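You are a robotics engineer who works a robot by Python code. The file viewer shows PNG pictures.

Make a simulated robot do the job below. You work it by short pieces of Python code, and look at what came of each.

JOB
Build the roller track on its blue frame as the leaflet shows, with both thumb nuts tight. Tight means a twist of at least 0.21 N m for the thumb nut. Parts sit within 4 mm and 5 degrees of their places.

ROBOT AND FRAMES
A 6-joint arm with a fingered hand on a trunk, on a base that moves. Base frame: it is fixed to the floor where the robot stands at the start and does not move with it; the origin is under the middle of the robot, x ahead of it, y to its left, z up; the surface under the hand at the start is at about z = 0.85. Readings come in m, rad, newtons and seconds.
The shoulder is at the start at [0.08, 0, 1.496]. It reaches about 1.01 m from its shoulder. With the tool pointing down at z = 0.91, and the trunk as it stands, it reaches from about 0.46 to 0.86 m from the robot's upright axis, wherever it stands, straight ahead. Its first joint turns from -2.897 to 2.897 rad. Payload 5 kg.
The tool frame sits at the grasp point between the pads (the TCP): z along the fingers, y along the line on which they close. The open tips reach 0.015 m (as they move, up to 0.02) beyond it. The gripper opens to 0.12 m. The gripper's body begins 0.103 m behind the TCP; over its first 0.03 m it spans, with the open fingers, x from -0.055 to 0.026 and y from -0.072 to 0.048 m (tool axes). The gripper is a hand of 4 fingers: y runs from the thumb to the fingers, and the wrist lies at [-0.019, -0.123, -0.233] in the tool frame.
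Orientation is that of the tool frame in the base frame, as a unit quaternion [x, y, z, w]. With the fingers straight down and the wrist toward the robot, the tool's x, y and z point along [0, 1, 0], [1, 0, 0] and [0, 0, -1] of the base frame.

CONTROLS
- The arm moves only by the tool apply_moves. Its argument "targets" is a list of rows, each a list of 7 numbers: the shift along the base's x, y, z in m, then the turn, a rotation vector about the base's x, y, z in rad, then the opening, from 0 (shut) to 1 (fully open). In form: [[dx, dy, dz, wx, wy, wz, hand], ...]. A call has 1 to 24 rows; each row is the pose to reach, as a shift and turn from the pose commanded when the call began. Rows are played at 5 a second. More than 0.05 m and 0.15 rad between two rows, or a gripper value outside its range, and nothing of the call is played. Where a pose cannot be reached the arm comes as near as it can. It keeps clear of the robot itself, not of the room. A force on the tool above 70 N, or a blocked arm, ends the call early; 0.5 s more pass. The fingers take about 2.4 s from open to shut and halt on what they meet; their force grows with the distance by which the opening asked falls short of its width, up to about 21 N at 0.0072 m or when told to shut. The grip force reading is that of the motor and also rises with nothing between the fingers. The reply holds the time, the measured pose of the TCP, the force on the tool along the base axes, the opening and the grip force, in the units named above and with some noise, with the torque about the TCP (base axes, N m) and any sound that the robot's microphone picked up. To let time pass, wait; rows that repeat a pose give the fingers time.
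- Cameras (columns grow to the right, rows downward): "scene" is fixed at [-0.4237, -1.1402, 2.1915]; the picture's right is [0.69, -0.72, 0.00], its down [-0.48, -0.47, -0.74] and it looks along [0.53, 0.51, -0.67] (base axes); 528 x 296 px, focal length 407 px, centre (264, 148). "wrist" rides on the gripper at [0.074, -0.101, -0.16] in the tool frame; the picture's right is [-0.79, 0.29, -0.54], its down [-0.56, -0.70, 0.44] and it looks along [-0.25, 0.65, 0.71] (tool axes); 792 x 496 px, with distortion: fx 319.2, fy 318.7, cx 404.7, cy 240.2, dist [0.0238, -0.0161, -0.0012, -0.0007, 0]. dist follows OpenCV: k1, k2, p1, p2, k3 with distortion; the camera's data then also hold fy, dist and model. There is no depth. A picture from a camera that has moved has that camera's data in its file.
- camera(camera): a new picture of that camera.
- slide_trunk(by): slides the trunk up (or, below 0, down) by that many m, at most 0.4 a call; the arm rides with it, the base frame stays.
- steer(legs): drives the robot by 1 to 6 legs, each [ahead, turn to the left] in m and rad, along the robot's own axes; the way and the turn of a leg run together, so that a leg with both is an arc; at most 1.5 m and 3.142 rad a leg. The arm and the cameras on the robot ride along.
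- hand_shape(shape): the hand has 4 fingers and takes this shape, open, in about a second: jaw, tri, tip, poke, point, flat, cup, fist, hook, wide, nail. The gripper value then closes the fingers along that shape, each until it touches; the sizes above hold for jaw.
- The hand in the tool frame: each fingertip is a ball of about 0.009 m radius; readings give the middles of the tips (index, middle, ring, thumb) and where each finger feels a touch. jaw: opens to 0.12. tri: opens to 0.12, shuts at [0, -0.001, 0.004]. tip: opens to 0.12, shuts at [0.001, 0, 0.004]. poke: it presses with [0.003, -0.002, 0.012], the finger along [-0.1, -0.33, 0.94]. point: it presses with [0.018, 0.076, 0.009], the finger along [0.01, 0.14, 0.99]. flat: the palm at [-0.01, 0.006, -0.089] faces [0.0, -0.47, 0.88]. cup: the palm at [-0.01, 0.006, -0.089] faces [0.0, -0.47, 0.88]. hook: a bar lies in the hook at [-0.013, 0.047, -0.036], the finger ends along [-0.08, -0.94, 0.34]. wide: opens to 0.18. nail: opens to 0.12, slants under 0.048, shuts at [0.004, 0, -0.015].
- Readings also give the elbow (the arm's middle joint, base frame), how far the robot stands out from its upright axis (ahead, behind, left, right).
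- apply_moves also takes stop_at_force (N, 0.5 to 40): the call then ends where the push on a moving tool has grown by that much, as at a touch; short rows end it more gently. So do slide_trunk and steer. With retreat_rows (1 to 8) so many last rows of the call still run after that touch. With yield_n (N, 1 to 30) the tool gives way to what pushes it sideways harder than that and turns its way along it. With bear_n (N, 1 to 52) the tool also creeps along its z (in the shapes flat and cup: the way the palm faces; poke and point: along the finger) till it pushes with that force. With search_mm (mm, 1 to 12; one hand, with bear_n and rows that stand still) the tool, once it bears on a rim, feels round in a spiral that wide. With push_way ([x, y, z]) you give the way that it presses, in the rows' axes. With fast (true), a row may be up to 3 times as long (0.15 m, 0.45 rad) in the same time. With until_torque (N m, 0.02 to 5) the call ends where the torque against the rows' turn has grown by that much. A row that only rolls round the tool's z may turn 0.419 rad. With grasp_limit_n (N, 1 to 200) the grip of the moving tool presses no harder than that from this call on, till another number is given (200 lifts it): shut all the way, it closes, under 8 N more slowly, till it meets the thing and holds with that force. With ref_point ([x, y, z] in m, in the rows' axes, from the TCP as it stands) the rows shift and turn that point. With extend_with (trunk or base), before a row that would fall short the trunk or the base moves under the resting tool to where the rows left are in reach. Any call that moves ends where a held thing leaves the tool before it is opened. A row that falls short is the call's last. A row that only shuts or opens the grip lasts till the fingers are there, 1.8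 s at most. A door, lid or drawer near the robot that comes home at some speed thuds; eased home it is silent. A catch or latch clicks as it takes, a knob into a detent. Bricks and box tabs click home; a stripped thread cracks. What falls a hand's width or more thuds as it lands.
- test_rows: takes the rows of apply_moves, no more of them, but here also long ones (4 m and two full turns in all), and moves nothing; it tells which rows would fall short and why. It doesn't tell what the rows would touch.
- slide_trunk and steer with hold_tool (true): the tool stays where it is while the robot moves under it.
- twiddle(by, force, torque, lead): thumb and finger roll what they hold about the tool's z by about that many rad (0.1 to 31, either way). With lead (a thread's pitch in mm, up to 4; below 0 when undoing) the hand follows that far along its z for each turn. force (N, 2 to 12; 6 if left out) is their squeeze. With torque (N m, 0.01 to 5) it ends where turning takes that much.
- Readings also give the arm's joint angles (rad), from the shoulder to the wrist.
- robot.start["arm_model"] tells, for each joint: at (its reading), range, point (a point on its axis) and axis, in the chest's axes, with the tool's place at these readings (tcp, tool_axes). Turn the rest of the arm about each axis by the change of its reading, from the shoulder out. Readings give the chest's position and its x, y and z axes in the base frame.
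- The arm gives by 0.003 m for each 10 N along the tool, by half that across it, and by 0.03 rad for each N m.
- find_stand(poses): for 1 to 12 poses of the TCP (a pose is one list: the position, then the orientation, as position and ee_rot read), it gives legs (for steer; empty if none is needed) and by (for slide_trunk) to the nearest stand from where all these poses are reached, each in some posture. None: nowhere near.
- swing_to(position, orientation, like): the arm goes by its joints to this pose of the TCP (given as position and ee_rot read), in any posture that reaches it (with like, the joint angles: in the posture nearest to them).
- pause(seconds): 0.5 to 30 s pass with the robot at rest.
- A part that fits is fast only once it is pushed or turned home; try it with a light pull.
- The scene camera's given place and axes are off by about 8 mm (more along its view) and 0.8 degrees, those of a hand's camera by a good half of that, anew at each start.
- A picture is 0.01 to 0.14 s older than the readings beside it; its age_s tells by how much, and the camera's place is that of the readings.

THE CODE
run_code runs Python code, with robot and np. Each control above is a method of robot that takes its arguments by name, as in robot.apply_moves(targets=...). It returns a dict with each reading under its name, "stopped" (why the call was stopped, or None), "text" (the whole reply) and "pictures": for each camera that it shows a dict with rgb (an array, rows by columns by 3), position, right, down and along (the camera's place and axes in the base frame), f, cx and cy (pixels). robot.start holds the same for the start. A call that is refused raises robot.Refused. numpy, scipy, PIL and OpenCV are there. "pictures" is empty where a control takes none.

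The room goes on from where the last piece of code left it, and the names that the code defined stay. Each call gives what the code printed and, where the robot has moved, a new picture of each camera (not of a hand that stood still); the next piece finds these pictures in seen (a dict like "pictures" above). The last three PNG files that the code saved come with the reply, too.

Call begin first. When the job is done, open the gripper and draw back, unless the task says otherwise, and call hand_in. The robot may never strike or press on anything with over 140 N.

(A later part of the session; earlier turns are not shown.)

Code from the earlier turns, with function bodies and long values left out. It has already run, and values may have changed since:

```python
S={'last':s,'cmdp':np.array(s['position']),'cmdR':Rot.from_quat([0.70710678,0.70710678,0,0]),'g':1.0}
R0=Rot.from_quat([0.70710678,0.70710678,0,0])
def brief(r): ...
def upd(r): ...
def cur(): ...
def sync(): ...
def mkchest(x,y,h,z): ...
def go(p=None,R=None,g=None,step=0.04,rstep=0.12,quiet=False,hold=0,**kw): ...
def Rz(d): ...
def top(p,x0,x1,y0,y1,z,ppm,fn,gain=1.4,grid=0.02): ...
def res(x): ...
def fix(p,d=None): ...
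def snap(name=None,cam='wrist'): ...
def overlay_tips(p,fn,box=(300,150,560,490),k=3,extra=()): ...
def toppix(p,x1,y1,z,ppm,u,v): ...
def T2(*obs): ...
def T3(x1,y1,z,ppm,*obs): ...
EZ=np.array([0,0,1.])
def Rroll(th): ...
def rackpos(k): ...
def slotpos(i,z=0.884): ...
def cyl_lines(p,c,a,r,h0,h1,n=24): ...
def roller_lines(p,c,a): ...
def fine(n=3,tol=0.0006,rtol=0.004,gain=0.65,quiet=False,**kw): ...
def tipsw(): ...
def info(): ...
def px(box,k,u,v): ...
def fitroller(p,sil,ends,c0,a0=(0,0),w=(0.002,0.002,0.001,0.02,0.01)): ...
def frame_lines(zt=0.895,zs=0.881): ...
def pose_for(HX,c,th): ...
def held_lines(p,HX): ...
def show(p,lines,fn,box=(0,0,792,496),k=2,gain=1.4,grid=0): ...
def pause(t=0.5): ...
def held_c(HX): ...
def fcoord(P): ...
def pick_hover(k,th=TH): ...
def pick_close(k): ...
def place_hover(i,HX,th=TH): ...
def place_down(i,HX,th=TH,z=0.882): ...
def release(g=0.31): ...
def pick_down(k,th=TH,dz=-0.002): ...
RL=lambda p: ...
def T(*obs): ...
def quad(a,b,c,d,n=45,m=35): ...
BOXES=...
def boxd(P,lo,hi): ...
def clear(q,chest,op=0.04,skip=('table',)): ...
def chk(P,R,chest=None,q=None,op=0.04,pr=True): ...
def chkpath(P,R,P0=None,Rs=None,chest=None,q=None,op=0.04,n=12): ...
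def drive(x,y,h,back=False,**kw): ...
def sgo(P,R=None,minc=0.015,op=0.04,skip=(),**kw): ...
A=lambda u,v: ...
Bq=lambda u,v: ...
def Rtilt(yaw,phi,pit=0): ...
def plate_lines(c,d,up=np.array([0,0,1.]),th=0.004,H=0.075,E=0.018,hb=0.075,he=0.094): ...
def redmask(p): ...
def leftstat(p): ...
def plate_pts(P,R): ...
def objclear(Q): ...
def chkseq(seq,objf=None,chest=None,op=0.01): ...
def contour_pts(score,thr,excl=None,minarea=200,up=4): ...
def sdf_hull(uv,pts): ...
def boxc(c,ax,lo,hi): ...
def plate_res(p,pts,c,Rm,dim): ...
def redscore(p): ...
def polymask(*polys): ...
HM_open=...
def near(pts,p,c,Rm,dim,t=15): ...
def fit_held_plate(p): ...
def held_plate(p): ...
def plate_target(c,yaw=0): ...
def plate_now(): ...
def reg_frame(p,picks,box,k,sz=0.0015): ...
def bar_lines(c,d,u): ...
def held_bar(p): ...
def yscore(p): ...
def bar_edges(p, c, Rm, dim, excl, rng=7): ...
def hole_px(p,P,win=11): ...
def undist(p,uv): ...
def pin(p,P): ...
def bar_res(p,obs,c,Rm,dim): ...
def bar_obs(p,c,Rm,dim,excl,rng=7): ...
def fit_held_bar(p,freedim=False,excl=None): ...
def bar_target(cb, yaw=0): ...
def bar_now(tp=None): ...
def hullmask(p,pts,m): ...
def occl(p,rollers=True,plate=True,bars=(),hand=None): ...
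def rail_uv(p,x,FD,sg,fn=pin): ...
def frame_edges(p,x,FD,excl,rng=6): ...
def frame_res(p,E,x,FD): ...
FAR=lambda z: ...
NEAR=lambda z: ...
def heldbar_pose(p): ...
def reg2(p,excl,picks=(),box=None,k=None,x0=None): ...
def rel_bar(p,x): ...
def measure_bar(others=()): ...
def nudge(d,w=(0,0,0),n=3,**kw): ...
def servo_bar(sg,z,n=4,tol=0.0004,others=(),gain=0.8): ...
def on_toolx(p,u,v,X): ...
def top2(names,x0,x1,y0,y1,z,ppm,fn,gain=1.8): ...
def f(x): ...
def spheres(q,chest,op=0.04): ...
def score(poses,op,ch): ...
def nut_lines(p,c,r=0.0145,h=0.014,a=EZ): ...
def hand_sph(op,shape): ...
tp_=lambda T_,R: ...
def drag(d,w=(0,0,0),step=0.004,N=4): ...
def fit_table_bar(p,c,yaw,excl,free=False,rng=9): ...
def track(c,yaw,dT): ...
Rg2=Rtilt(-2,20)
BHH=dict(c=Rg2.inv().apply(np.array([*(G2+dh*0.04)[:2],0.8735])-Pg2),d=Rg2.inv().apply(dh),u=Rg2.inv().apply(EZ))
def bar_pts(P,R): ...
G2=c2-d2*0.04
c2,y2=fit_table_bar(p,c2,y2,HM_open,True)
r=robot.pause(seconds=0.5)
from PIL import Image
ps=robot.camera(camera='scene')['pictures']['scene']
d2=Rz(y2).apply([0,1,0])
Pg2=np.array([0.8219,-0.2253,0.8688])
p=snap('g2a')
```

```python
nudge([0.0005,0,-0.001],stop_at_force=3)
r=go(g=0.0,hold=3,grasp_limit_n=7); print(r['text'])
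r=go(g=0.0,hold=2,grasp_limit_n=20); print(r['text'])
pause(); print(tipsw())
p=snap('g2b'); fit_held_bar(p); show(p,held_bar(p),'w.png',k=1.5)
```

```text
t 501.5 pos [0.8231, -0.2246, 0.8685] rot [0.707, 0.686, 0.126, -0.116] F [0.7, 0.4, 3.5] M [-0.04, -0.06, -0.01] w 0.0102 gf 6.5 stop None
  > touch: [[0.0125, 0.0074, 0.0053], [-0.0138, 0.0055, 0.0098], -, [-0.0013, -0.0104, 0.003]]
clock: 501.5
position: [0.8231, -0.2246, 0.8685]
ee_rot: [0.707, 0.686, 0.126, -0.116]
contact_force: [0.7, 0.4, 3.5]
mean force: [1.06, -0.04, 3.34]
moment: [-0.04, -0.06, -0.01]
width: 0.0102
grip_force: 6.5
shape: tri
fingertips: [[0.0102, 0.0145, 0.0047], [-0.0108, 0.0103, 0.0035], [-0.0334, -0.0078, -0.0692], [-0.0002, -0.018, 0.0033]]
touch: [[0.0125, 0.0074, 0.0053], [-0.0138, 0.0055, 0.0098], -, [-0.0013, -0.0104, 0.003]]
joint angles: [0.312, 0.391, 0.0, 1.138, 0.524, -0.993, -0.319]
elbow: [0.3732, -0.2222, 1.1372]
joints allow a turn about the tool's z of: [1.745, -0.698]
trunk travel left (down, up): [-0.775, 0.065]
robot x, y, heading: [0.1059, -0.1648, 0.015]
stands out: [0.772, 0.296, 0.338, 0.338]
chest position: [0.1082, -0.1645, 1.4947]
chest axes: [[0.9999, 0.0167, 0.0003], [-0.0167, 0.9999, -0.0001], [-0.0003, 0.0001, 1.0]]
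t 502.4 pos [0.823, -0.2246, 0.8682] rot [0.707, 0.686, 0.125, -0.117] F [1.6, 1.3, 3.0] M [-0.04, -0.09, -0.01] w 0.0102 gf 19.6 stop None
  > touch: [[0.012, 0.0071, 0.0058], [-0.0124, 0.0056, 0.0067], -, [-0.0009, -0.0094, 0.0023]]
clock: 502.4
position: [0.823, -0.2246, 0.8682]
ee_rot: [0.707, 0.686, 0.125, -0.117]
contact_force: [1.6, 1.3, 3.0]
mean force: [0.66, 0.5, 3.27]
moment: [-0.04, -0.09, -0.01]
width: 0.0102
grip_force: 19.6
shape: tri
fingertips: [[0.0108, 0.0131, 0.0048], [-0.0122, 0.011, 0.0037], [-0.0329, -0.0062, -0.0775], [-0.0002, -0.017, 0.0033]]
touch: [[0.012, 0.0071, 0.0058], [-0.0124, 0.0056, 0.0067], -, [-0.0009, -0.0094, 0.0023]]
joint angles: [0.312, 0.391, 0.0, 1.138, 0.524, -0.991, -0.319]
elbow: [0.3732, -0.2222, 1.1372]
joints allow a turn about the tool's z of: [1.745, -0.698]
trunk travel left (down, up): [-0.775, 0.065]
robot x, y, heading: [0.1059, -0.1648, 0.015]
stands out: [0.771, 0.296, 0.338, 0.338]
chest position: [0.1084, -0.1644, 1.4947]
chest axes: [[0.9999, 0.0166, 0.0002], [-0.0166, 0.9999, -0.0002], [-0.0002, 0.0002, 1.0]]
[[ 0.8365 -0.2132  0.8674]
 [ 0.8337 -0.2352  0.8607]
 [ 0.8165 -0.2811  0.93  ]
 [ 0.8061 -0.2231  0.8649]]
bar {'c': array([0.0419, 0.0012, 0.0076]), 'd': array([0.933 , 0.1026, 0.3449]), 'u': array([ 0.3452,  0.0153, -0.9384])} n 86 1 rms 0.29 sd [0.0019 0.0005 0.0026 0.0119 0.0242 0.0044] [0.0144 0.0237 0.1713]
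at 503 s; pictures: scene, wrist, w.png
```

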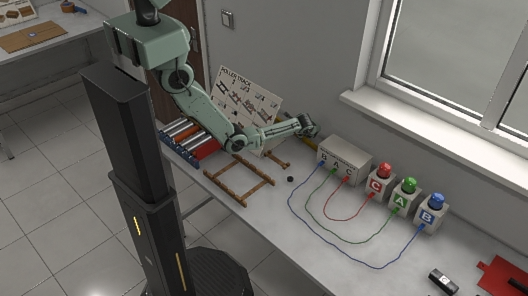

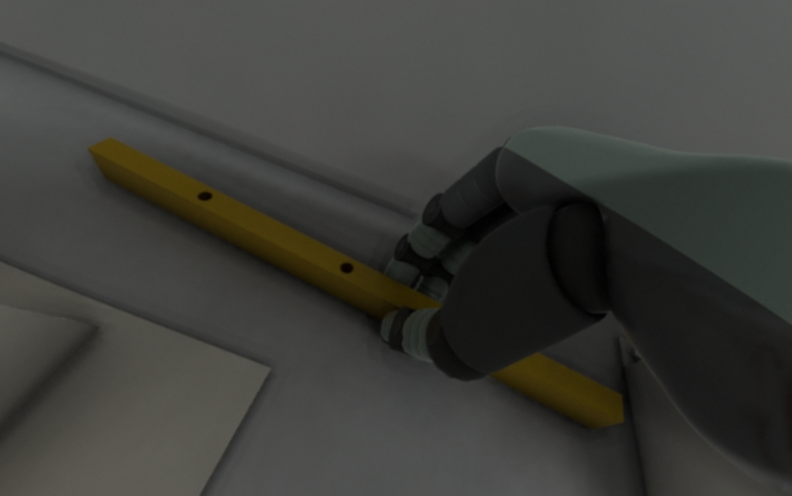

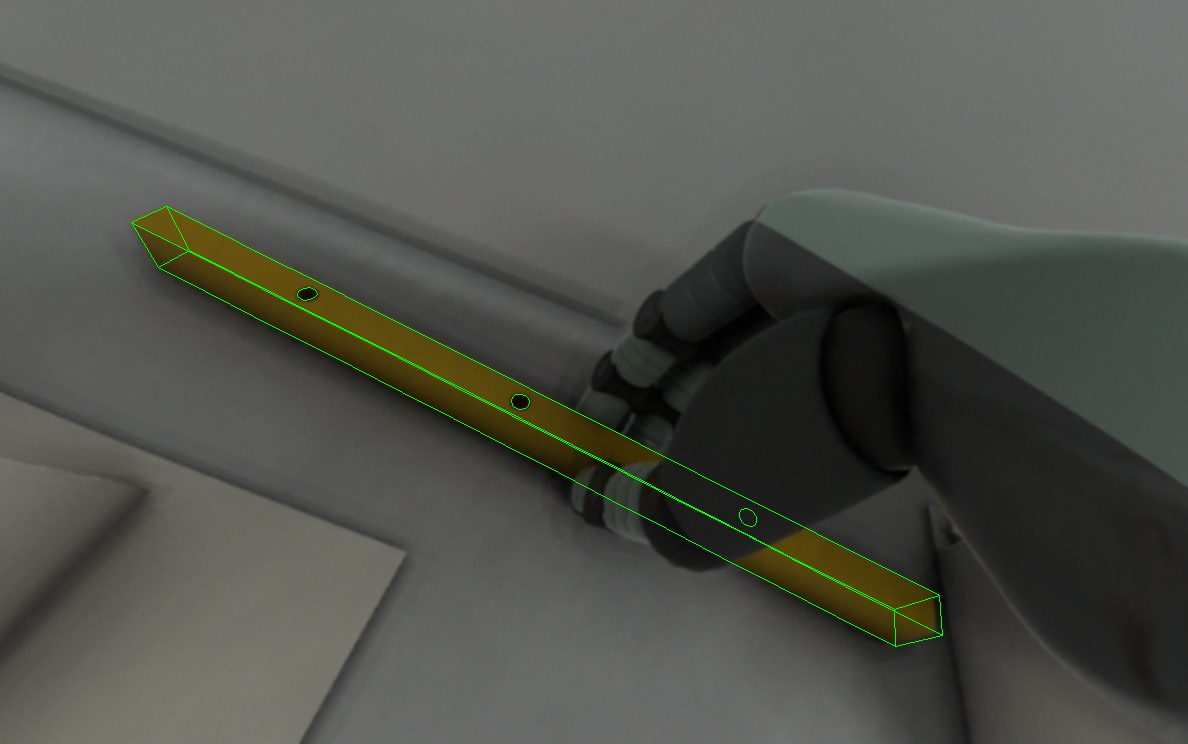

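```python
sync()
P0=S['cmdp'].copy()
r=go(P0+[0.002,-0.002,0.022],step=0.006,stop_at_force=6); r=pause(); print(r['text'])
p=snap('g2c'); fit_held_bar(p); show(p,held_bar(p),'w.png',k=1.5)
print(bar_pts(*cur())[[0,1,-2,-1]])
seq=[(P0+[0.005,-0.006,0.045],Rg2),((0.81,-0.232,1.018),Rg2),((0.78,-0.26,1.03),Rtilt(-10,20)),((0.74,-0.32,1.04),Rtilt(-20,20)),((0.69,-0.40,1.04),Rtilt(-20,20)),((0.56,-0.50,1.02),Rtilt(-10,20))]
chkseq(seq,bar_pts,op=0.015)
```

```text
t 504.3 pos [0.8249, -0.2274, 0.8884] rot [0.707, 0.687, 0.123, -0.117] F [1.2, -0.1, -1.2] M [-0.08, -0.01, -0.03] w 0.0088 gf 19.6 stop None
  > touch: [[0.0119, 0.0054, 0.0043], [-0.011, 0.0044, 0.0038], -, [-0.0015, -0.0101, 0.0027]]
clock: 504.8
position: [0.8249, -0.2271, 0.8896]
ee_rot: [0.707, 0.687, 0.123, -0.117]
contact_force: [1.3, 0.0, -1.0]
mean force: [-0.04, -0.13, -1.0]
moment: [-0.03, 0.02, -0.01]
width: 0.0087
grip_force: 20.1
shape: tri
fingertips: [[0.0108, 0.0131, 0.0048], [-0.0122, 0.011, 0.0037], [-0.0331, -0.0053, -0.0784], [-0.0002, -0.017, 0.0033]]
touch: [[0.0115, 0.0058, 0.0047], [-0.011, 0.0049, 0.0039], -, [-0.0008, -0.0098, 0.0038]]
joint angles: [0.314, 0.393, 0.0, 1.199, 0.503, -1.051, -0.284]
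elbow: [0.3732, -0.2222, 1.1372]
trunk travel left (down, up): [-0.775, 0.065]
robot x, y, heading: [0.1059, -0.1648, 0.015]
stands out: [0.773, 0.296, 0.338, 0.338]
chest position: [0.1096, -0.165, 1.4963]
chest axes: [[0.9999, 0.0166, -0.0002], [-0.0166, 0.9999, 0.0001], [0.0002, -0.0001, 1.0]]
bar {'c': array([0.0415, 0.0009, 0.0108]), 'd': array([0.926 , 0.0695, 0.371 ]), 'u': array([ 0.3685,  0.0461, -0.9285])} n 191 2 rms 0.22 sd [0.0001 0.0003 0.0001 0.0018 0.0072 0.001 ] [0.0144 0.0237 0.1713]
[[ 0.8101 -0.3548  0.9001]
 [ 0.8091 -0.3557  0.8765]
 [ 0.844  -0.0141  0.8865]
 [ 0.8429 -0.0149  0.8629]]
path to [ 0.828 -0.231  0.913] q [ 0.32  0.4   0.    1.25  0.49 -1.11 -0.25] err 0 marg 0.899 {'leaf': (0.017, 'cam'), 'wall': (0.026, 'fing'), 'sill': (0.068, 'palm0'), 'box': (0.058, 'palm'), 'table': (0.033, 'fing')}
   obj {'box': 0.022, 'table': 0.017}
path to [ 0.81  -0.232  1.018] q [ 0.33  0.39  0.    1.57  0.45 -1.4  -0.11] err 0 marg 0.612 {'leaf': (0.015, 'cam'), 'wall': (0.026, 'fing'), 'sill': (0.029, 'palm'), 'box': (0.06, 'palm'), 'table': (0.056, 'fing')}
   obj {'box': 0.021, 'table': 0.049}
path to [ 0.78 -0.26  1.03] q [ 0.38  0.32  0.    1.73  0.39 -1.43 -0.  ] err 0 marg 0.575 {'leaf': (0.06, 'cam'), 'wall': (0.044, 'fing'), 'sill': (0.025, 'palm')}
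   obj {'box': 0.037}
path to [ 0.74 -0.32  1.04] q [ 0.49  0.25  0.    1.85  0.36 -1.47  0.07] err 0 marg 0.537 {'wall': (0.074, 'fing'), 'sill': (0.036, 'palm'), 'box': (0.067, 'ftip')}
   obj {'box': 0.044}
path to [ 0.69 -0.4   1.04] q [ 0.7   0.26  0.    1.85  0.47 -1.54 -0.09] err 0.0001 marg 0.466 {'sill': (0.061, 'fing'), 'box': (0.051, 'ftip')}
   obj {}
path to [ 0.56 -0.5   1.02] q [ 1.07  0.28  0.    1.75  0.71 -1.75 -0.53] err 0.0001 marg 0.257 {'box': (0.059, 'ftip')}
   obj {}
at 505 s; pictures: scene, wrist, w.png
```

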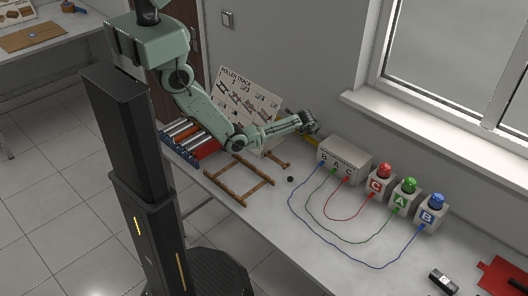

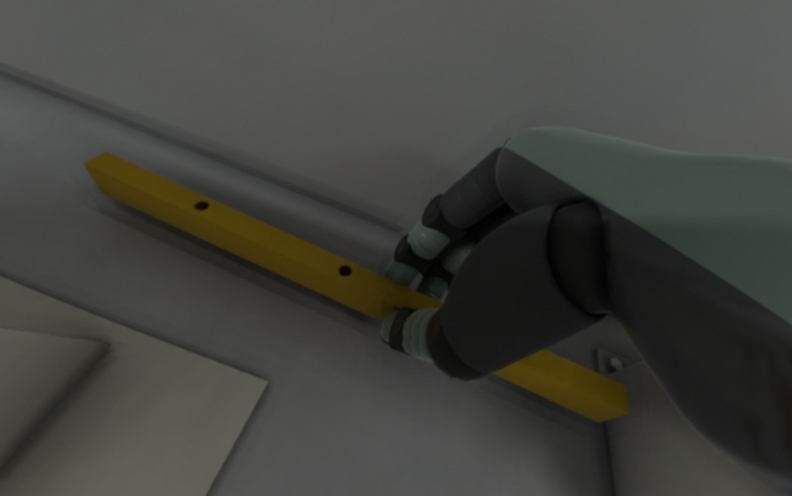

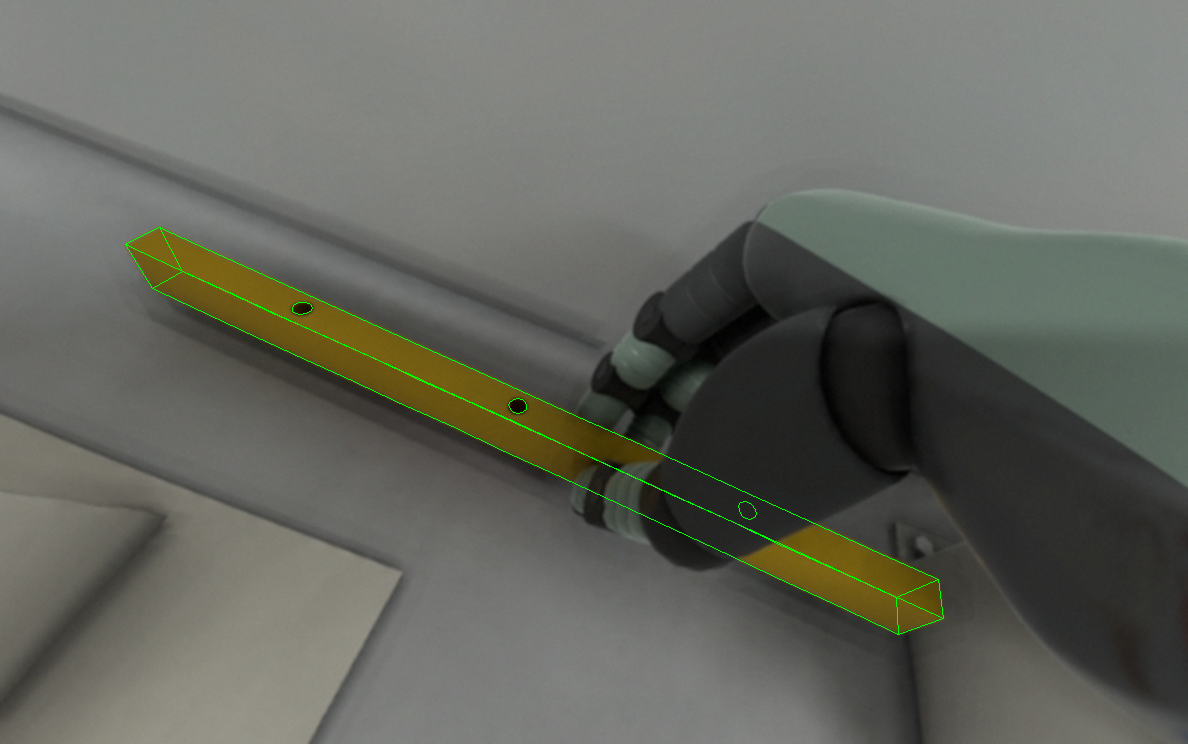

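```python
pause(1.5); p=snap(); fit_held_bar(p)
for P,R in seq[:2]:
    go(P,R,step=0.015,stop_at_force=4)
    assert S['ok']
p=snap('g2d'); fit_held_bar(p); show(p,held_bar(p),'w.png',k=1.5)
print(bar_pts(*cur())[[0,1,-2,-1]])
```

```text
bar {'c': array([0.0414, 0.0009, 0.0108]), 'd': array([0.9259, 0.0697, 0.3712]), 'u': array([ 0.3686,  0.0482, -0.9284])} n 191 2 rms 0.22 sd [0.0001 0.0003 0.0001 0.0017 0.0073 0.001 ] [0.0144 0.0237 0.1713]
t 507.6 pos [0.8263, -0.2324, 0.9124] rot [0.707, 0.685, 0.124, -0.12] F [-0.1, -0.4, -1.2] M [-0.06, 0.0, 0.0] w 0.0087 gf 19.8 stop None
  > touch: [[0.0116, 0.006, 0.0047], [-0.0108, 0.0056, 0.0038], -, [-0.0013, -0.0096, 0.0029]]
t 512.2 pos [0.8086, -0.2328, 1.0149] rot [0.707, 0.685, 0.124, -0.12] F [0.2, 0.3, -1.0] M [-0.05, 0.01, 0.03] w 0.0087 gf 19.8 stop None
  > touch: [[0.0114, 0.0052, 0.0048], [-0.0115, 0.0046, 0.0038], -, [-0.0008, -0.0099, 0.0031]]
 DEV [-0.0014 -0.0008 -0.0031] [-0.002  -0.0001  0.0033]
bar {'c': array([0.0415, 0.0007, 0.011 ]), 'd': array([0.9242, 0.0668, 0.3761]), 'u': array([ 0.3743,  0.0374, -0.9265])} n 190 2 rms 0.23 sd [0.0001 0.0003 0.0001 0.0019 0.0072 0.0011] [0.0144 0.0237 0.1713]
[[ 0.7938 -0.3604  1.0254]
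 [ 0.7929 -0.3613  1.0018]
 [ 0.8275 -0.0197  1.012 ]
 [ 0.8266 -0.0205  0.9883]]
at 512 s; pictures: scene, wrist, w.png
```

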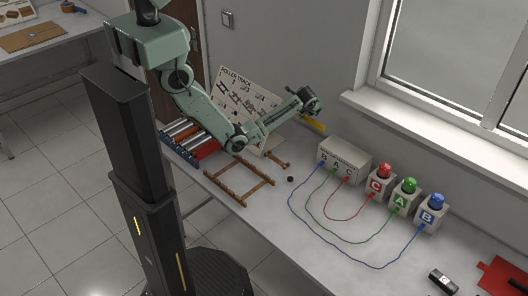

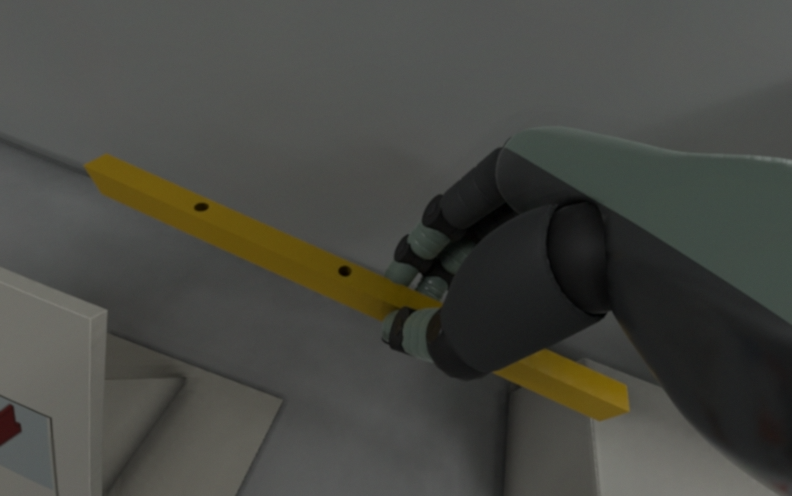

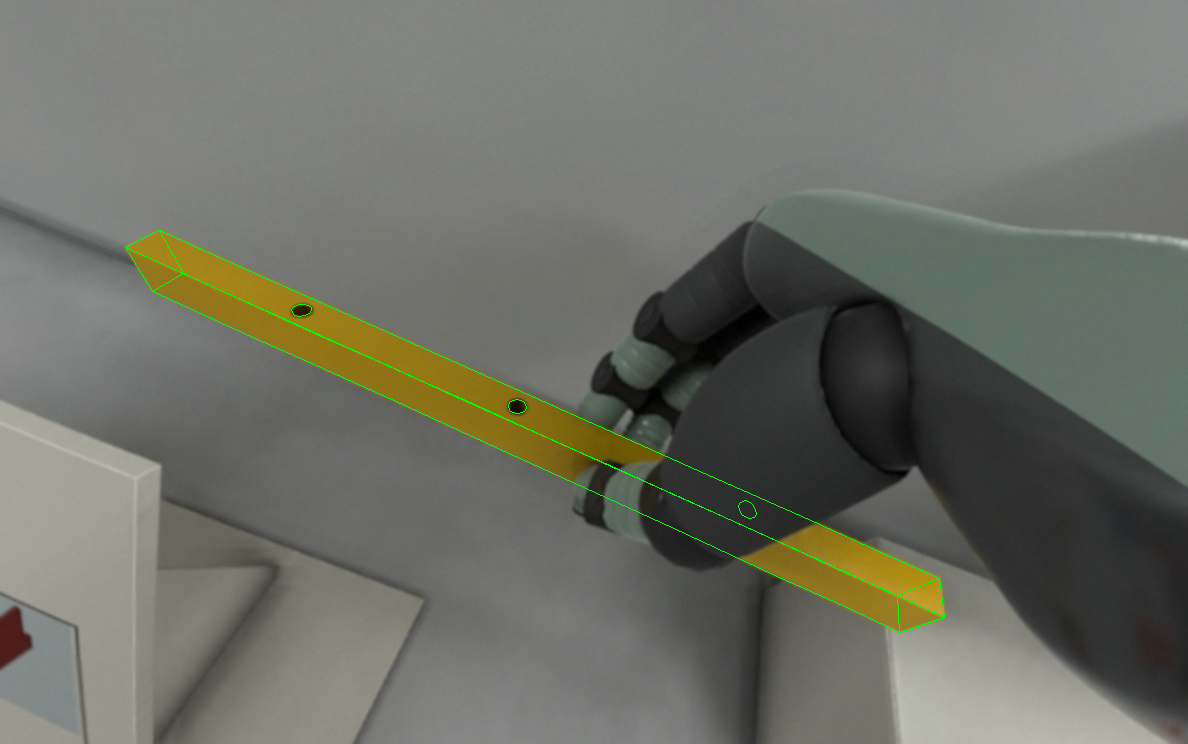

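```python
chkseq(seq[2:],bar_pts,op=0.015)
for P,R in seq[2:4]:
    go(P,R,step=0.015,rstep=0.05,stop_at_force=4)
    assert S['ok']
p=snap('g2e'); fit_held_bar(p); show(p,held_bar(p),'w.png',k=1.5)
print(bar_pts(*cur())[[0,1,-2,-1]])
```

```text
path to [ 0.78 -0.26  1.03] q [ 0.38  0.32  0.    1.73  0.39 -1.43 -0.  ] err 0 marg 0.575 {'leaf': (0.06, 'cam'), 'wall': (0.044, 'fing'), 'sill': (0.025, 'palm')}
   obj {'box': 0.037}
path to [ 0.74 -0.32  1.04] q [ 0.49  0.25  0.    1.85  0.36 -1.47  0.07] err 0 marg 0.537 {'wall': (0.074, 'fing'), 'sill': (0.036, 'palm'), 'box': (0.067, 'ftip')}
   obj {'box': 0.045}
path to [ 0.69 -0.4   1.04] q [ 0.7   0.26  0.    1.85  0.47 -1.54 -0.09] err 0.0001 marg 0.467 {'sill': (0.061, 'fing'), 'box': (0.051, 'ftip')}
   obj {}
path to [ 0.56 -0.5   1.02] q [ 1.07  0.28  0.    1.75  0.71 -1.75 -0.53] err 0.0001 marg 0.257 {'box': (0.059, 'ftip')}
   obj {}
t 514.3 pos [0.782, -0.2622, 1.0271] rot [0.755, 0.631, 0.134, -0.113] F [-0.6, 0.2, -1.6] M [-0.06, 0.02, 0.01] w 0.0087 gf 20.1 stop None
  > touch: [[0.0122, 0.006, 0.0052], [-0.0109, 0.0061, 0.005], -, [-0.0015, -0.0098, 0.0028]]
 DEV [ 0.002  -0.0022 -0.0029] [ 0.0037  0.0009 -0.0037]
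t 517.7 pos [0.7386, -0.3221, 1.0398] rot [0.806, 0.564, 0.143, -0.103] F [0.4, 0.7, -1.2] M [-0.06, -0.01, -0.01] w 0.0087 gf 20.4 stop None
  > touch: [[0.011, 0.0059, 0.0047], [-0.0105, 0.0057, 0.0042], -, [-0.0006, -0.0099, 0.0025]]
bar {'c': array([0.0409, 0.001 , 0.0118]), 'd': array([0.916 , 0.0711, 0.3949]), 'u': array([ 0.3923,  0.0481, -0.9186])} n 182 2 rms 0.25 sd [0.0001 0.0003 0.0001 0.0034 0.0069 0.0012] [0.0144 0.0237 0.1713]
[[ 0.6843 -0.4388  1.052 ]
 [ 0.6827 -0.4394  1.0283]
 [ 0.8238 -0.1263  1.0339]
 [ 0.8222 -0.127   1.0103]]
at 518 s; pictures: scene, wrist, w.png
```

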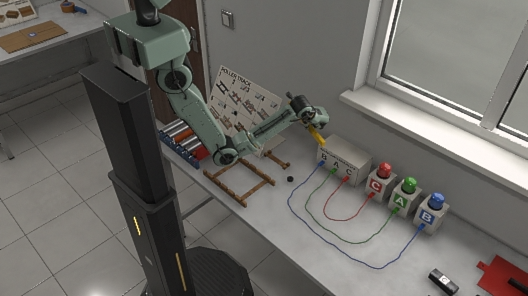

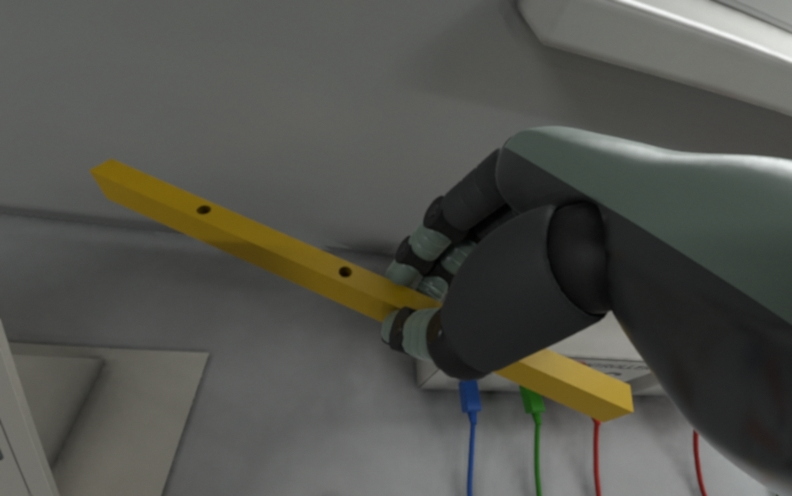

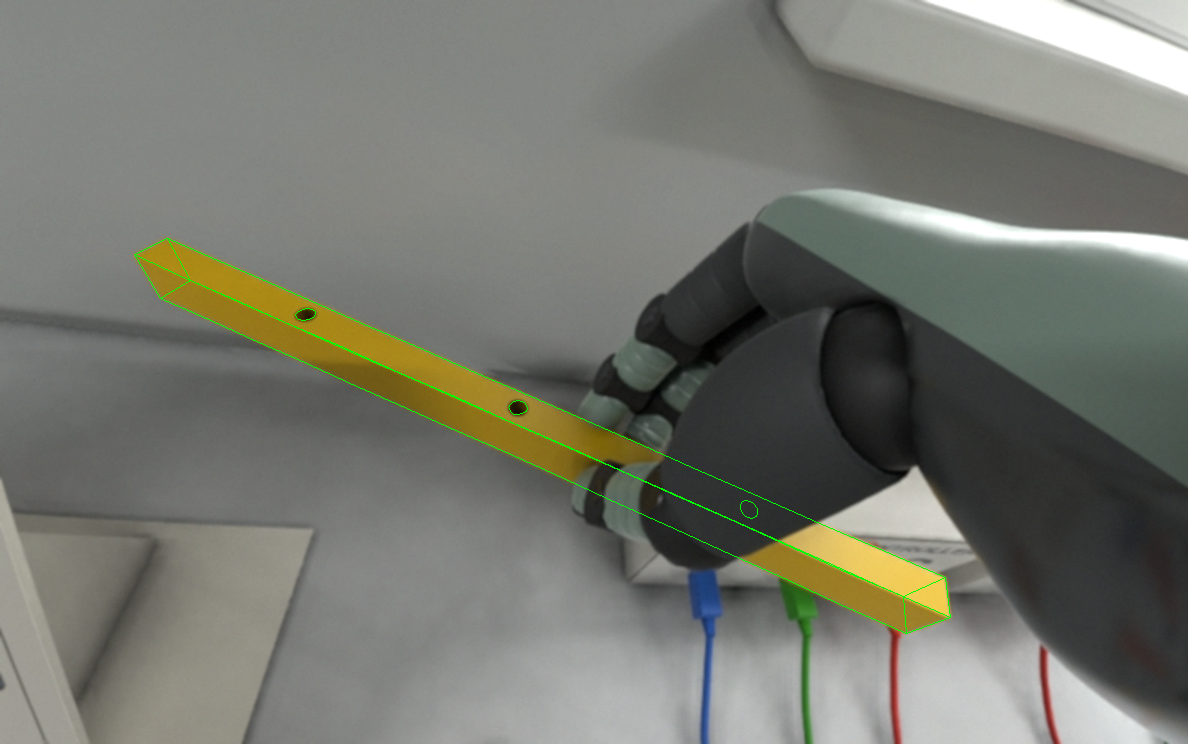

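```python
ps=seen['scene']
top(ps,0.25,0.8,-0.95,-0.1,0.85,1000,'s.png',gain=1.0,grid=0.05)
for cb,yw in (((0.40,-0.56,0.85),0),((0.42,-0.56,0.85),-15)):
    P,R=bar_target(np.array(cb),yw); print(P,R.as_quat()); chk(P,R,op=0.03); chk(P+[0,0,0.12],R,op=0.03)
```

```text
[ 0.4016 -0.6022  0.8684] [ 0.6702  0.7142  0.1549 -0.1293]
[ 0.402 -0.602  0.868] q [ 1.43  0.51  0.    0.91  0.74 -1.71 -1.35] err 0.0 marg 0.298 {'table': (0.012, 'fing')}
[ 0.402 -0.602  0.988] q [ 1.43  0.48  0.    1.31  0.81 -1.98 -1.08] err 0.0 marg 0.028 {}
[ 0.4106 -0.6012  0.8684] [ 0.7577  0.6207  0.1705 -0.1079]
[ 0.411 -0.601  0.868] q [ 1.46  0.38  0.    1.12  0.78 -1.6  -1.12] err 0.0 marg 0.404 {'table': (0.012, 'fing')}
[ 0.411 -0.601  0.988] q [ 1.46  0.37  0.    1.48  0.82 -1.85 -0.86] err 0.0 marg 0.156 {}
at 518 s; pictures: s.png
```

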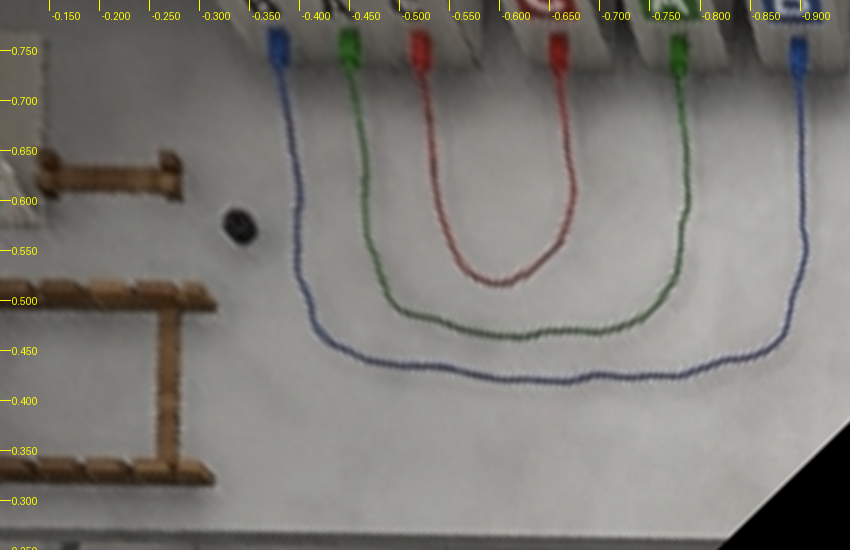

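```python
seq=[((0.70,-0.41,1.04),Rtilt(-15,22)),((0.68,-0.52,1.045),Rtilt(-5,23))]
chkseq(seq,bar_pts,op=0.015)
print(S['last']['robot x, y, heading'])
ch=mkchest if 'mkchest' in globals() else None
```

```text
path to [ 0.7  -0.41  1.04] q [ 0.73  0.32  0.    1.74  0.56 -1.56 -0.18] err 0 marg 0.448 {'sill': (0.061, 'fing'), 'box': (0.05, 'ftip')}
   obj {}
path to [ 0.68  -0.52   1.045] q [ 0.92  0.55  0.    1.37  0.71 -1.65 -0.52] err 0 marg 0.355 {'box': (0.054, 'ftip'), 'lamps': (0.036, 'curl')}
   obj {'lamps': 0.036}
[0.1059, -0.1648, 0.015]
at 518 s; pictures: none, as the robot has not moved
```

```python
seq=[((0.70,-0.41,1.04),Rtilt(-15,22)),((0.65,-0.50,1.04),Rtilt(-5,23))]
chkseq(seq,bar_pts,op=0.015)
for P,R in seq:
    go(P,R,step=0.02,rstep=0.05,stop_at_force=4)
    assert S['ok']
p=snap('g2f'); fit_held_bar(p)
print(bar_pts(*cur())[[0,1,-2,-1]])
r=upd(robot.steer(legs=[[-0.28,0]])); print(r['stopped']); r=pause(); sync(); print(r['text'])
p=snap('g2g'); fit_held_bar(p); show(p,held_bar(p),'w.png',k=1.5)
print(bar_pts(*cur())[[0,1,-2,-1]])
```

```text
path to [ 0.7  -0.41  1.04] q [ 0.73  0.32  0.    1.74  0.56 -1.56 -0.18] err 0 marg 0.448 {'sill': (0.061, 'fing'), 'box': (0.05, 'ftip')}
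   obj {}
path to [ 0.65 -0.5   1.04] q [ 0.94  0.46  0.    1.51  0.72 -1.7  -0.5 ] err 0 marg 0.307 {'box': (0.054, 'ftip'), 'lamps': (0.054, 'curl')}
   obj {}
t 522.1 pos [0.6997, -0.4111, 1.0388] rot [0.78, 0.596, 0.151, -0.116] F [1.0, 0.3, -0.9] M [-0.04, -0.02, 0.0] w 0.0085 gf 20.0 stop None
  > touch: [[0.0113, 0.0057, 0.0058], [-0.0103, 0.005, 0.0043], -, [-0.0011, -0.0103, 0.0032]]
t 526.8 pos [0.6495, -0.5014, 1.0384] rot [0.722, 0.661, 0.149, -0.136] F [0.0, 0.4, -0.4] M [-0.03, 0.0, 0.03] w 0.008 gf 20.2 stop None
  > touch: [[0.0131, 0.0058, 0.0046], [-0.0107, 0.0047, 0.0042], -, [-0.0002, -0.0099, 0.0033]]
bar {'c': array([ 0.0415, -0.0002,  0.0113]), 'd': array([0.9218, 0.0438, 0.3852]), 'u': array([ 0.3827,  0.0559, -0.9222])} n 186 2 rms 0.28 sd [0.0001 0.0003 0.0001 0.0023 0.0075 0.0012] [0.0144 0.0237 0.1713]
[[ 0.6305 -0.6288  1.0426]
 [ 0.6292 -0.6284  1.0189]
 [ 0.6756 -0.2891  1.0462]
 [ 0.6743 -0.2887  1.0226]]
None
clock: 529.8
position: [0.3675, -0.5037, 1.0384]
ee_rot: [0.721, 0.663, 0.149, -0.136]
contact_force: [0.5, 1.3, -0.8]
mean force: [0.01, 0.18, -1.43]
moment: [-0.03, 0.01, 0.01]
width: 0.008
grip_force: 20.4
shape: tri
fingertips: [[0.0118, 0.0123, 0.0055], [-0.0117, 0.0109, 0.0047], [-0.0331, -0.0053, -0.0784], [-0.0002, -0.017, 0.0033]]
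touch: [[0.0123, 0.0058, 0.0049], [-0.0115, 0.0045, 0.0039], -, [0.0002, -0.0102, 0.0038]]
joint angles: [0.941, 0.464, 0.0, 1.504, 0.724, -1.7, -0.501]
elbow: [0.0376, -0.3423, 1.1502]
trunk travel left (down, up): [-0.774, 0.066]
robot x, y, heading: [-0.1745, -0.1689, 0.025]
stands out: [0.592, 0.296, 0.338, 0.504]
chest position: [-0.1748, -0.1708, 1.496]
chest axes: [[0.9998, 0.0202, 0.0004], [-0.0202, 0.9998, 0.0002], [-0.0004, -0.0002, 1.0]]
bar {'c': array([ 0.0413, -0.0003,  0.0116]), 'd': array([0.9221, 0.0423, 0.3846]), 'u': array([ 0.3832,  0.0368, -0.9229])} n 173 2 rms 0.31 sd [0.0001 0.0003 0.0001 0.0022 0.0073 0.0012] [0.0144 0.0237 0.1713]
[[ 0.3492 -0.6312  1.0421]
 [ 0.3484 -0.6309  1.0185]
 [ 0.3924 -0.2913  1.046 ]
 [ 0.3916 -0.291   1.0223]]
at 530 s; pictures: scene, wrist, w.png
```

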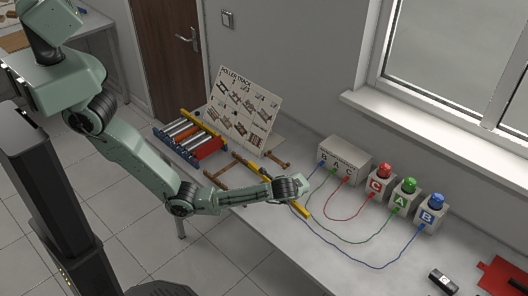

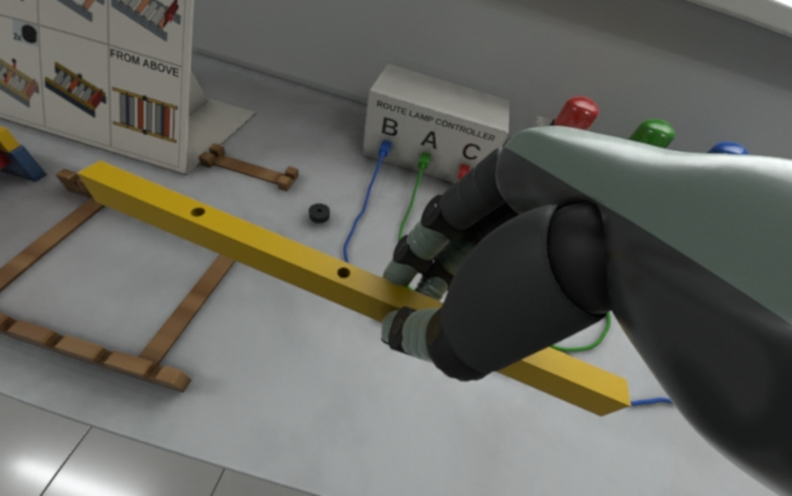

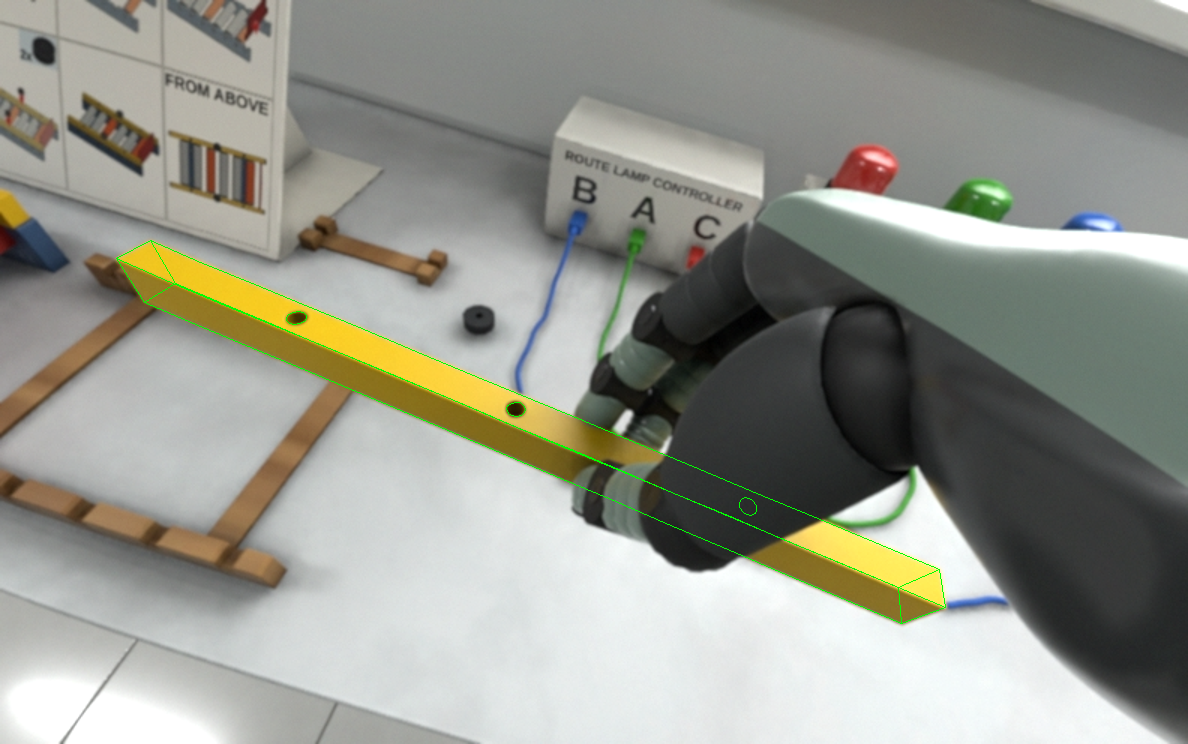

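```python
P,R=bar_target(np.array([0.365,-0.555,0.90]),-4)
chkseq([(P+[0,0,0.06],R),(P-[0,0,0.05],R)],bar_pts,op=0.015)
go(P+[0,0,0.06],R,step=0.02,rstep=0.05,stop_at_force=4); assert S['ok']
P,R=bar_target(np.array([0.365,-0.555,0.862]),-4)
go(P,R,step=0.02,stop_at_force=3); assert S['ok']
p=snap('g2h'); fit_held_bar(p); print(bar_pts(*cur())[[0,1,-2,-1]]); show(p,held_bar(p),'w.png',k=1.5)
```

```text
path to [ 0.364 -0.598  0.979] q [ 1.04  0.66  0.    0.98  0.77 -1.52 -0.84] err 0 marg 0.311 {}
   obj {}
path to [ 0.364 -0.598  0.869] q [ 1.04  0.88  0.    0.21  0.87 -1.14 -1.26] err 0.0008 marg 0.173 {'table': (0.012, 'fing')}
   obj {'table': 0.0}
t 534.6 pos [0.3657, -0.5996, 0.9784] rot [0.707, 0.68, 0.151, -0.125] F [-0.2, 0.2, -1.2] M [-0.06, -0.02, -0.03] w 0.0084 gf 20.0 stop None
  > touch: [[0.0116, 0.0063, 0.0058], [-0.0113, 0.0042, 0.0042], -, [0.0005, -0.0099, 0.0034]]
t 539.0 pos [0.3635, -0.5976, 0.8785] rot [0.706, 0.68, 0.154, -0.124] F [0.6, 0.6, -1.2] M [-0.05, 0.0, 0.01] w 0.0085 gf 19.8 stop None
  > touch: [[0.0116, 0.0049, 0.0056], [-0.0128, 0.0047, 0.0036], -, [-0.001, -0.0104, 0.0025]]
bar {'c': array([ 0.0412, -0.0009,  0.0115]), 'd': array([0.9235, 0.0344, 0.3821]), 'u': array([ 0.381 ,  0.035 , -0.9239])} n 189 3 rms 1.12 sd [0.0001 0.0003 0.0001 0.0017 0.0072 0.001 ] [0.0144 0.0237 0.1713]
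[[ 0.3509 -0.7259  0.8828]
 [ 0.3509 -0.7258  0.8591]
 [ 0.3778 -0.3843  0.8847]
 [ 0.3778 -0.3842  0.861 ]]
at 539 s; pictures: scene, wrist, w.png
```

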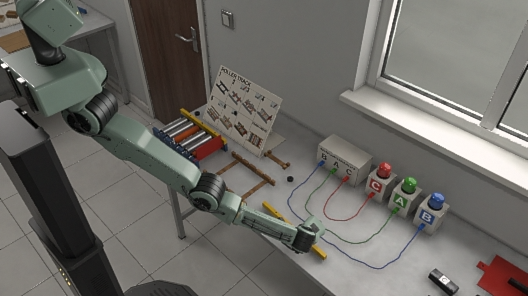

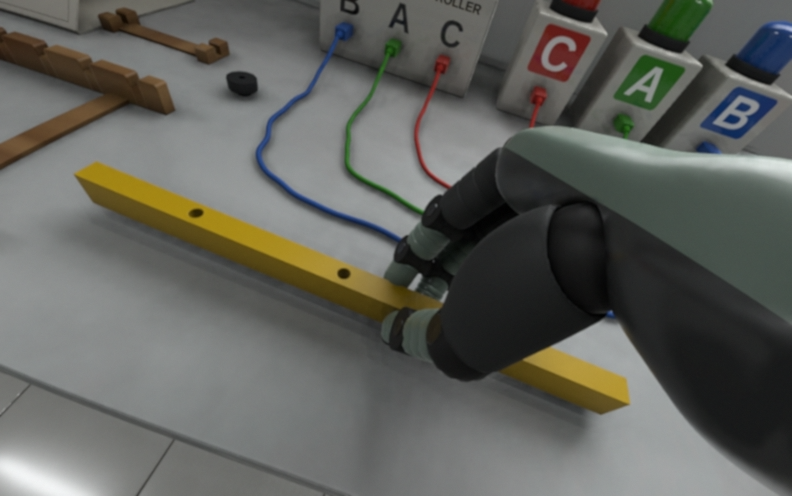

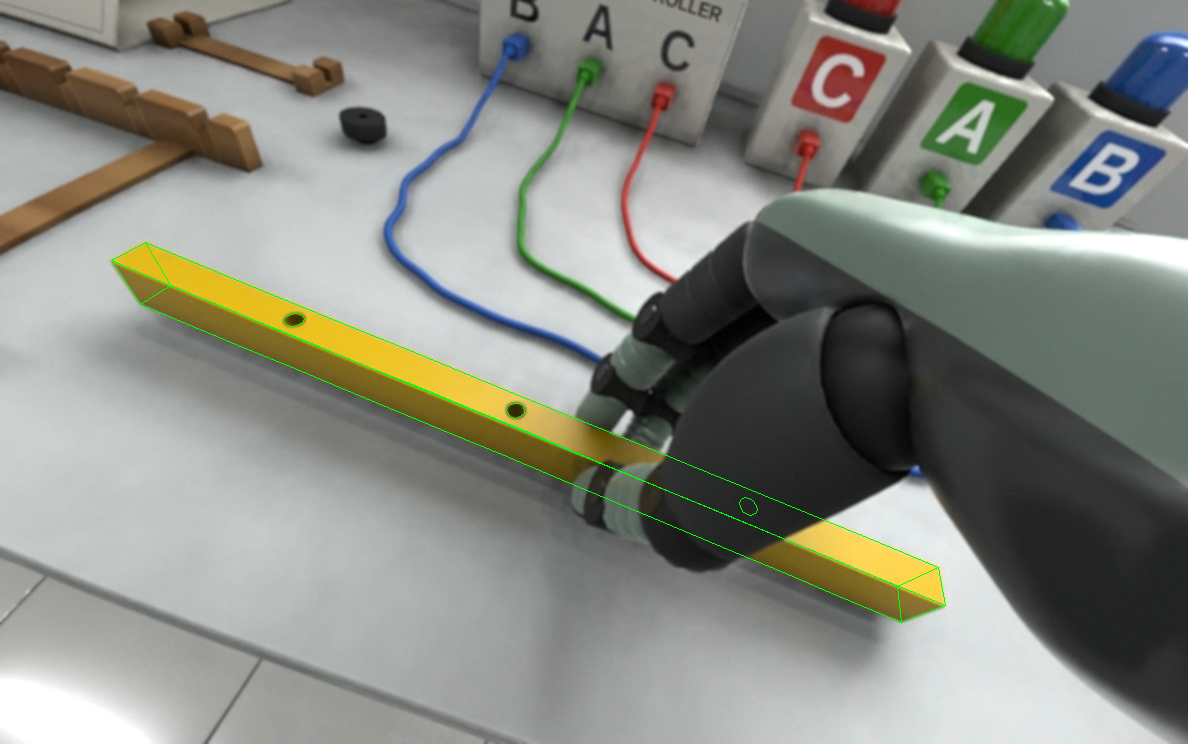

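```python
sync()
r=go(S['cmdp']-[0,0,0.014],step=0.002,stop_at_force=2.0); r=pause(); brief(r); print(r['mean force'],tipsw())
print(bar_pts(*cur())[[0,1,-2,-1]])
```

```text
STOP stopped in row 8: the force on the tool changed by as much as was asked; the commanded pose now lies on the row's line, as far along as the tool got []
t 541.2 pos [0.3643, -0.5984, 0.8695] rot [0.707, 0.679, 0.153, -0.123] F [-0.4, 0.0, 1.0] M [-0.07, -0.05, -0.02] w 0.0089 gf 19.4 stop stopped in row 8: the force on the tool changed by as much as was asked; the commanded pose now lies on the row's line, as far along as the tool got
  > touch: [[0.0106, 0.0049, 0.0056], [-0.0116, 0.0048, 0.0058], -, [-0.0016, -0.0094, 0.0036]]
t 541.7 pos [0.3643, -0.5984, 0.8695] rot [0.707, 0.679, 0.153, -0.123] F [0.3, -0.2, 1.1] M [-0.06, -0.03, -0.01] w 0.0089 gf 19.8 stop None
[0.6, -0.64, 0.96] [[ 0.3754 -0.5871  0.8697]
 [ 0.3754 -0.6092  0.8616]
 [ 0.3541 -0.6586  0.929 ]
 [ 0.3477 -0.5973  0.8658]]
[[ 0.3513 -0.7267  0.8742]
 [ 0.3513 -0.7266  0.8505]
 [ 0.3792 -0.3851  0.8751]
 [ 0.3792 -0.3851  0.8514]]
at 542 s; pictures: scene, wrist
```

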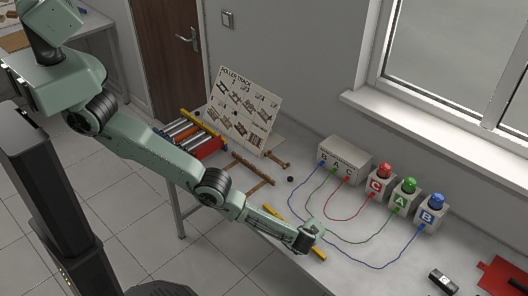

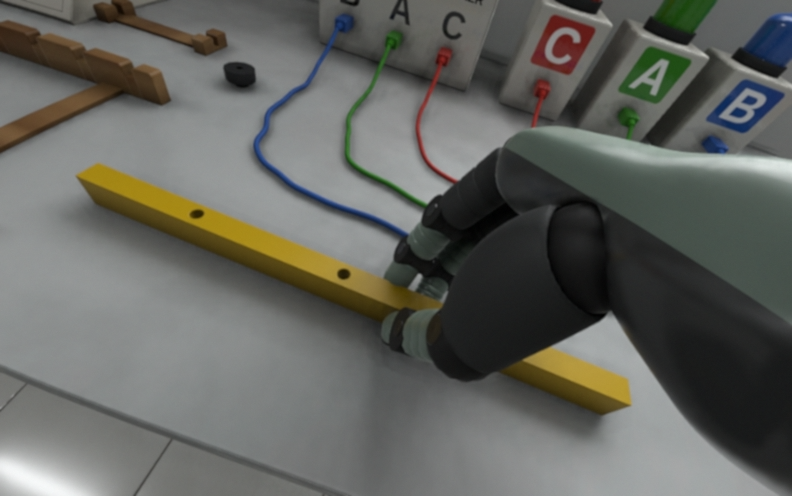

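```python
cb=bar_pts(*cur()); c3=(cb[0]+cb[-2])/2; y3=-4.7
r=go(g=0.28,hold=2)
go(S['cmdp']+[0,0,0.05],step=0.015,stop_at_force=3)
sgo([c3[0],c3[1],0.915],Rz(y3)*R0,step=0.02,rstep=0.08)
pause(); p=snap('g3a'); c3[2]=0.873
c3,y3=fit_table_bar(p,c3,y3,HM_open); d3=Rz(y3).apply([0,1,0])
show(p,bar_lines(c3,d3,EZ),'w.png',k=1.5)
```

```text
t 543.4 pos [0.3643, -0.598, 0.8698] rot [0.707, 0.679, 0.155, -0.123] F [0.0, 0.3, 0.6] M [-0.03, -0.03, -0.02] w 0.0335 gf 0.1 stop None
  > touch: [-, [-0.017, 0.0243, 0.014], -, -]
t 545.9 pos [0.3639, -0.5987, 0.9193] rot [0.707, 0.68, 0.154, -0.124] F [0.2, -0.3, -0.3] M [0.01, 0.01, -0.07] w 0.0335 gf 0.0 stop None
  chk err 0 marg 0.625 {}
t 547.3 pos [0.365, -0.5557, 0.9148] rot [0.735, 0.678, -0.001, 0.002] F [0.4, -0.4, -0.4] M [-0.01, 0.05, 0.02] w 0.0335 gf 0.0 stop None
bar c [ 0.3659 -0.5573  0.8738] yaw -5.24 roll 0.0 n 153 2 rms 0.24 ends [ 0.3503 -0.7279  0.8738] [ 0.3816 -0.3867  0.8738]
at 548 s; pictures: scene, wrist, w.png
```

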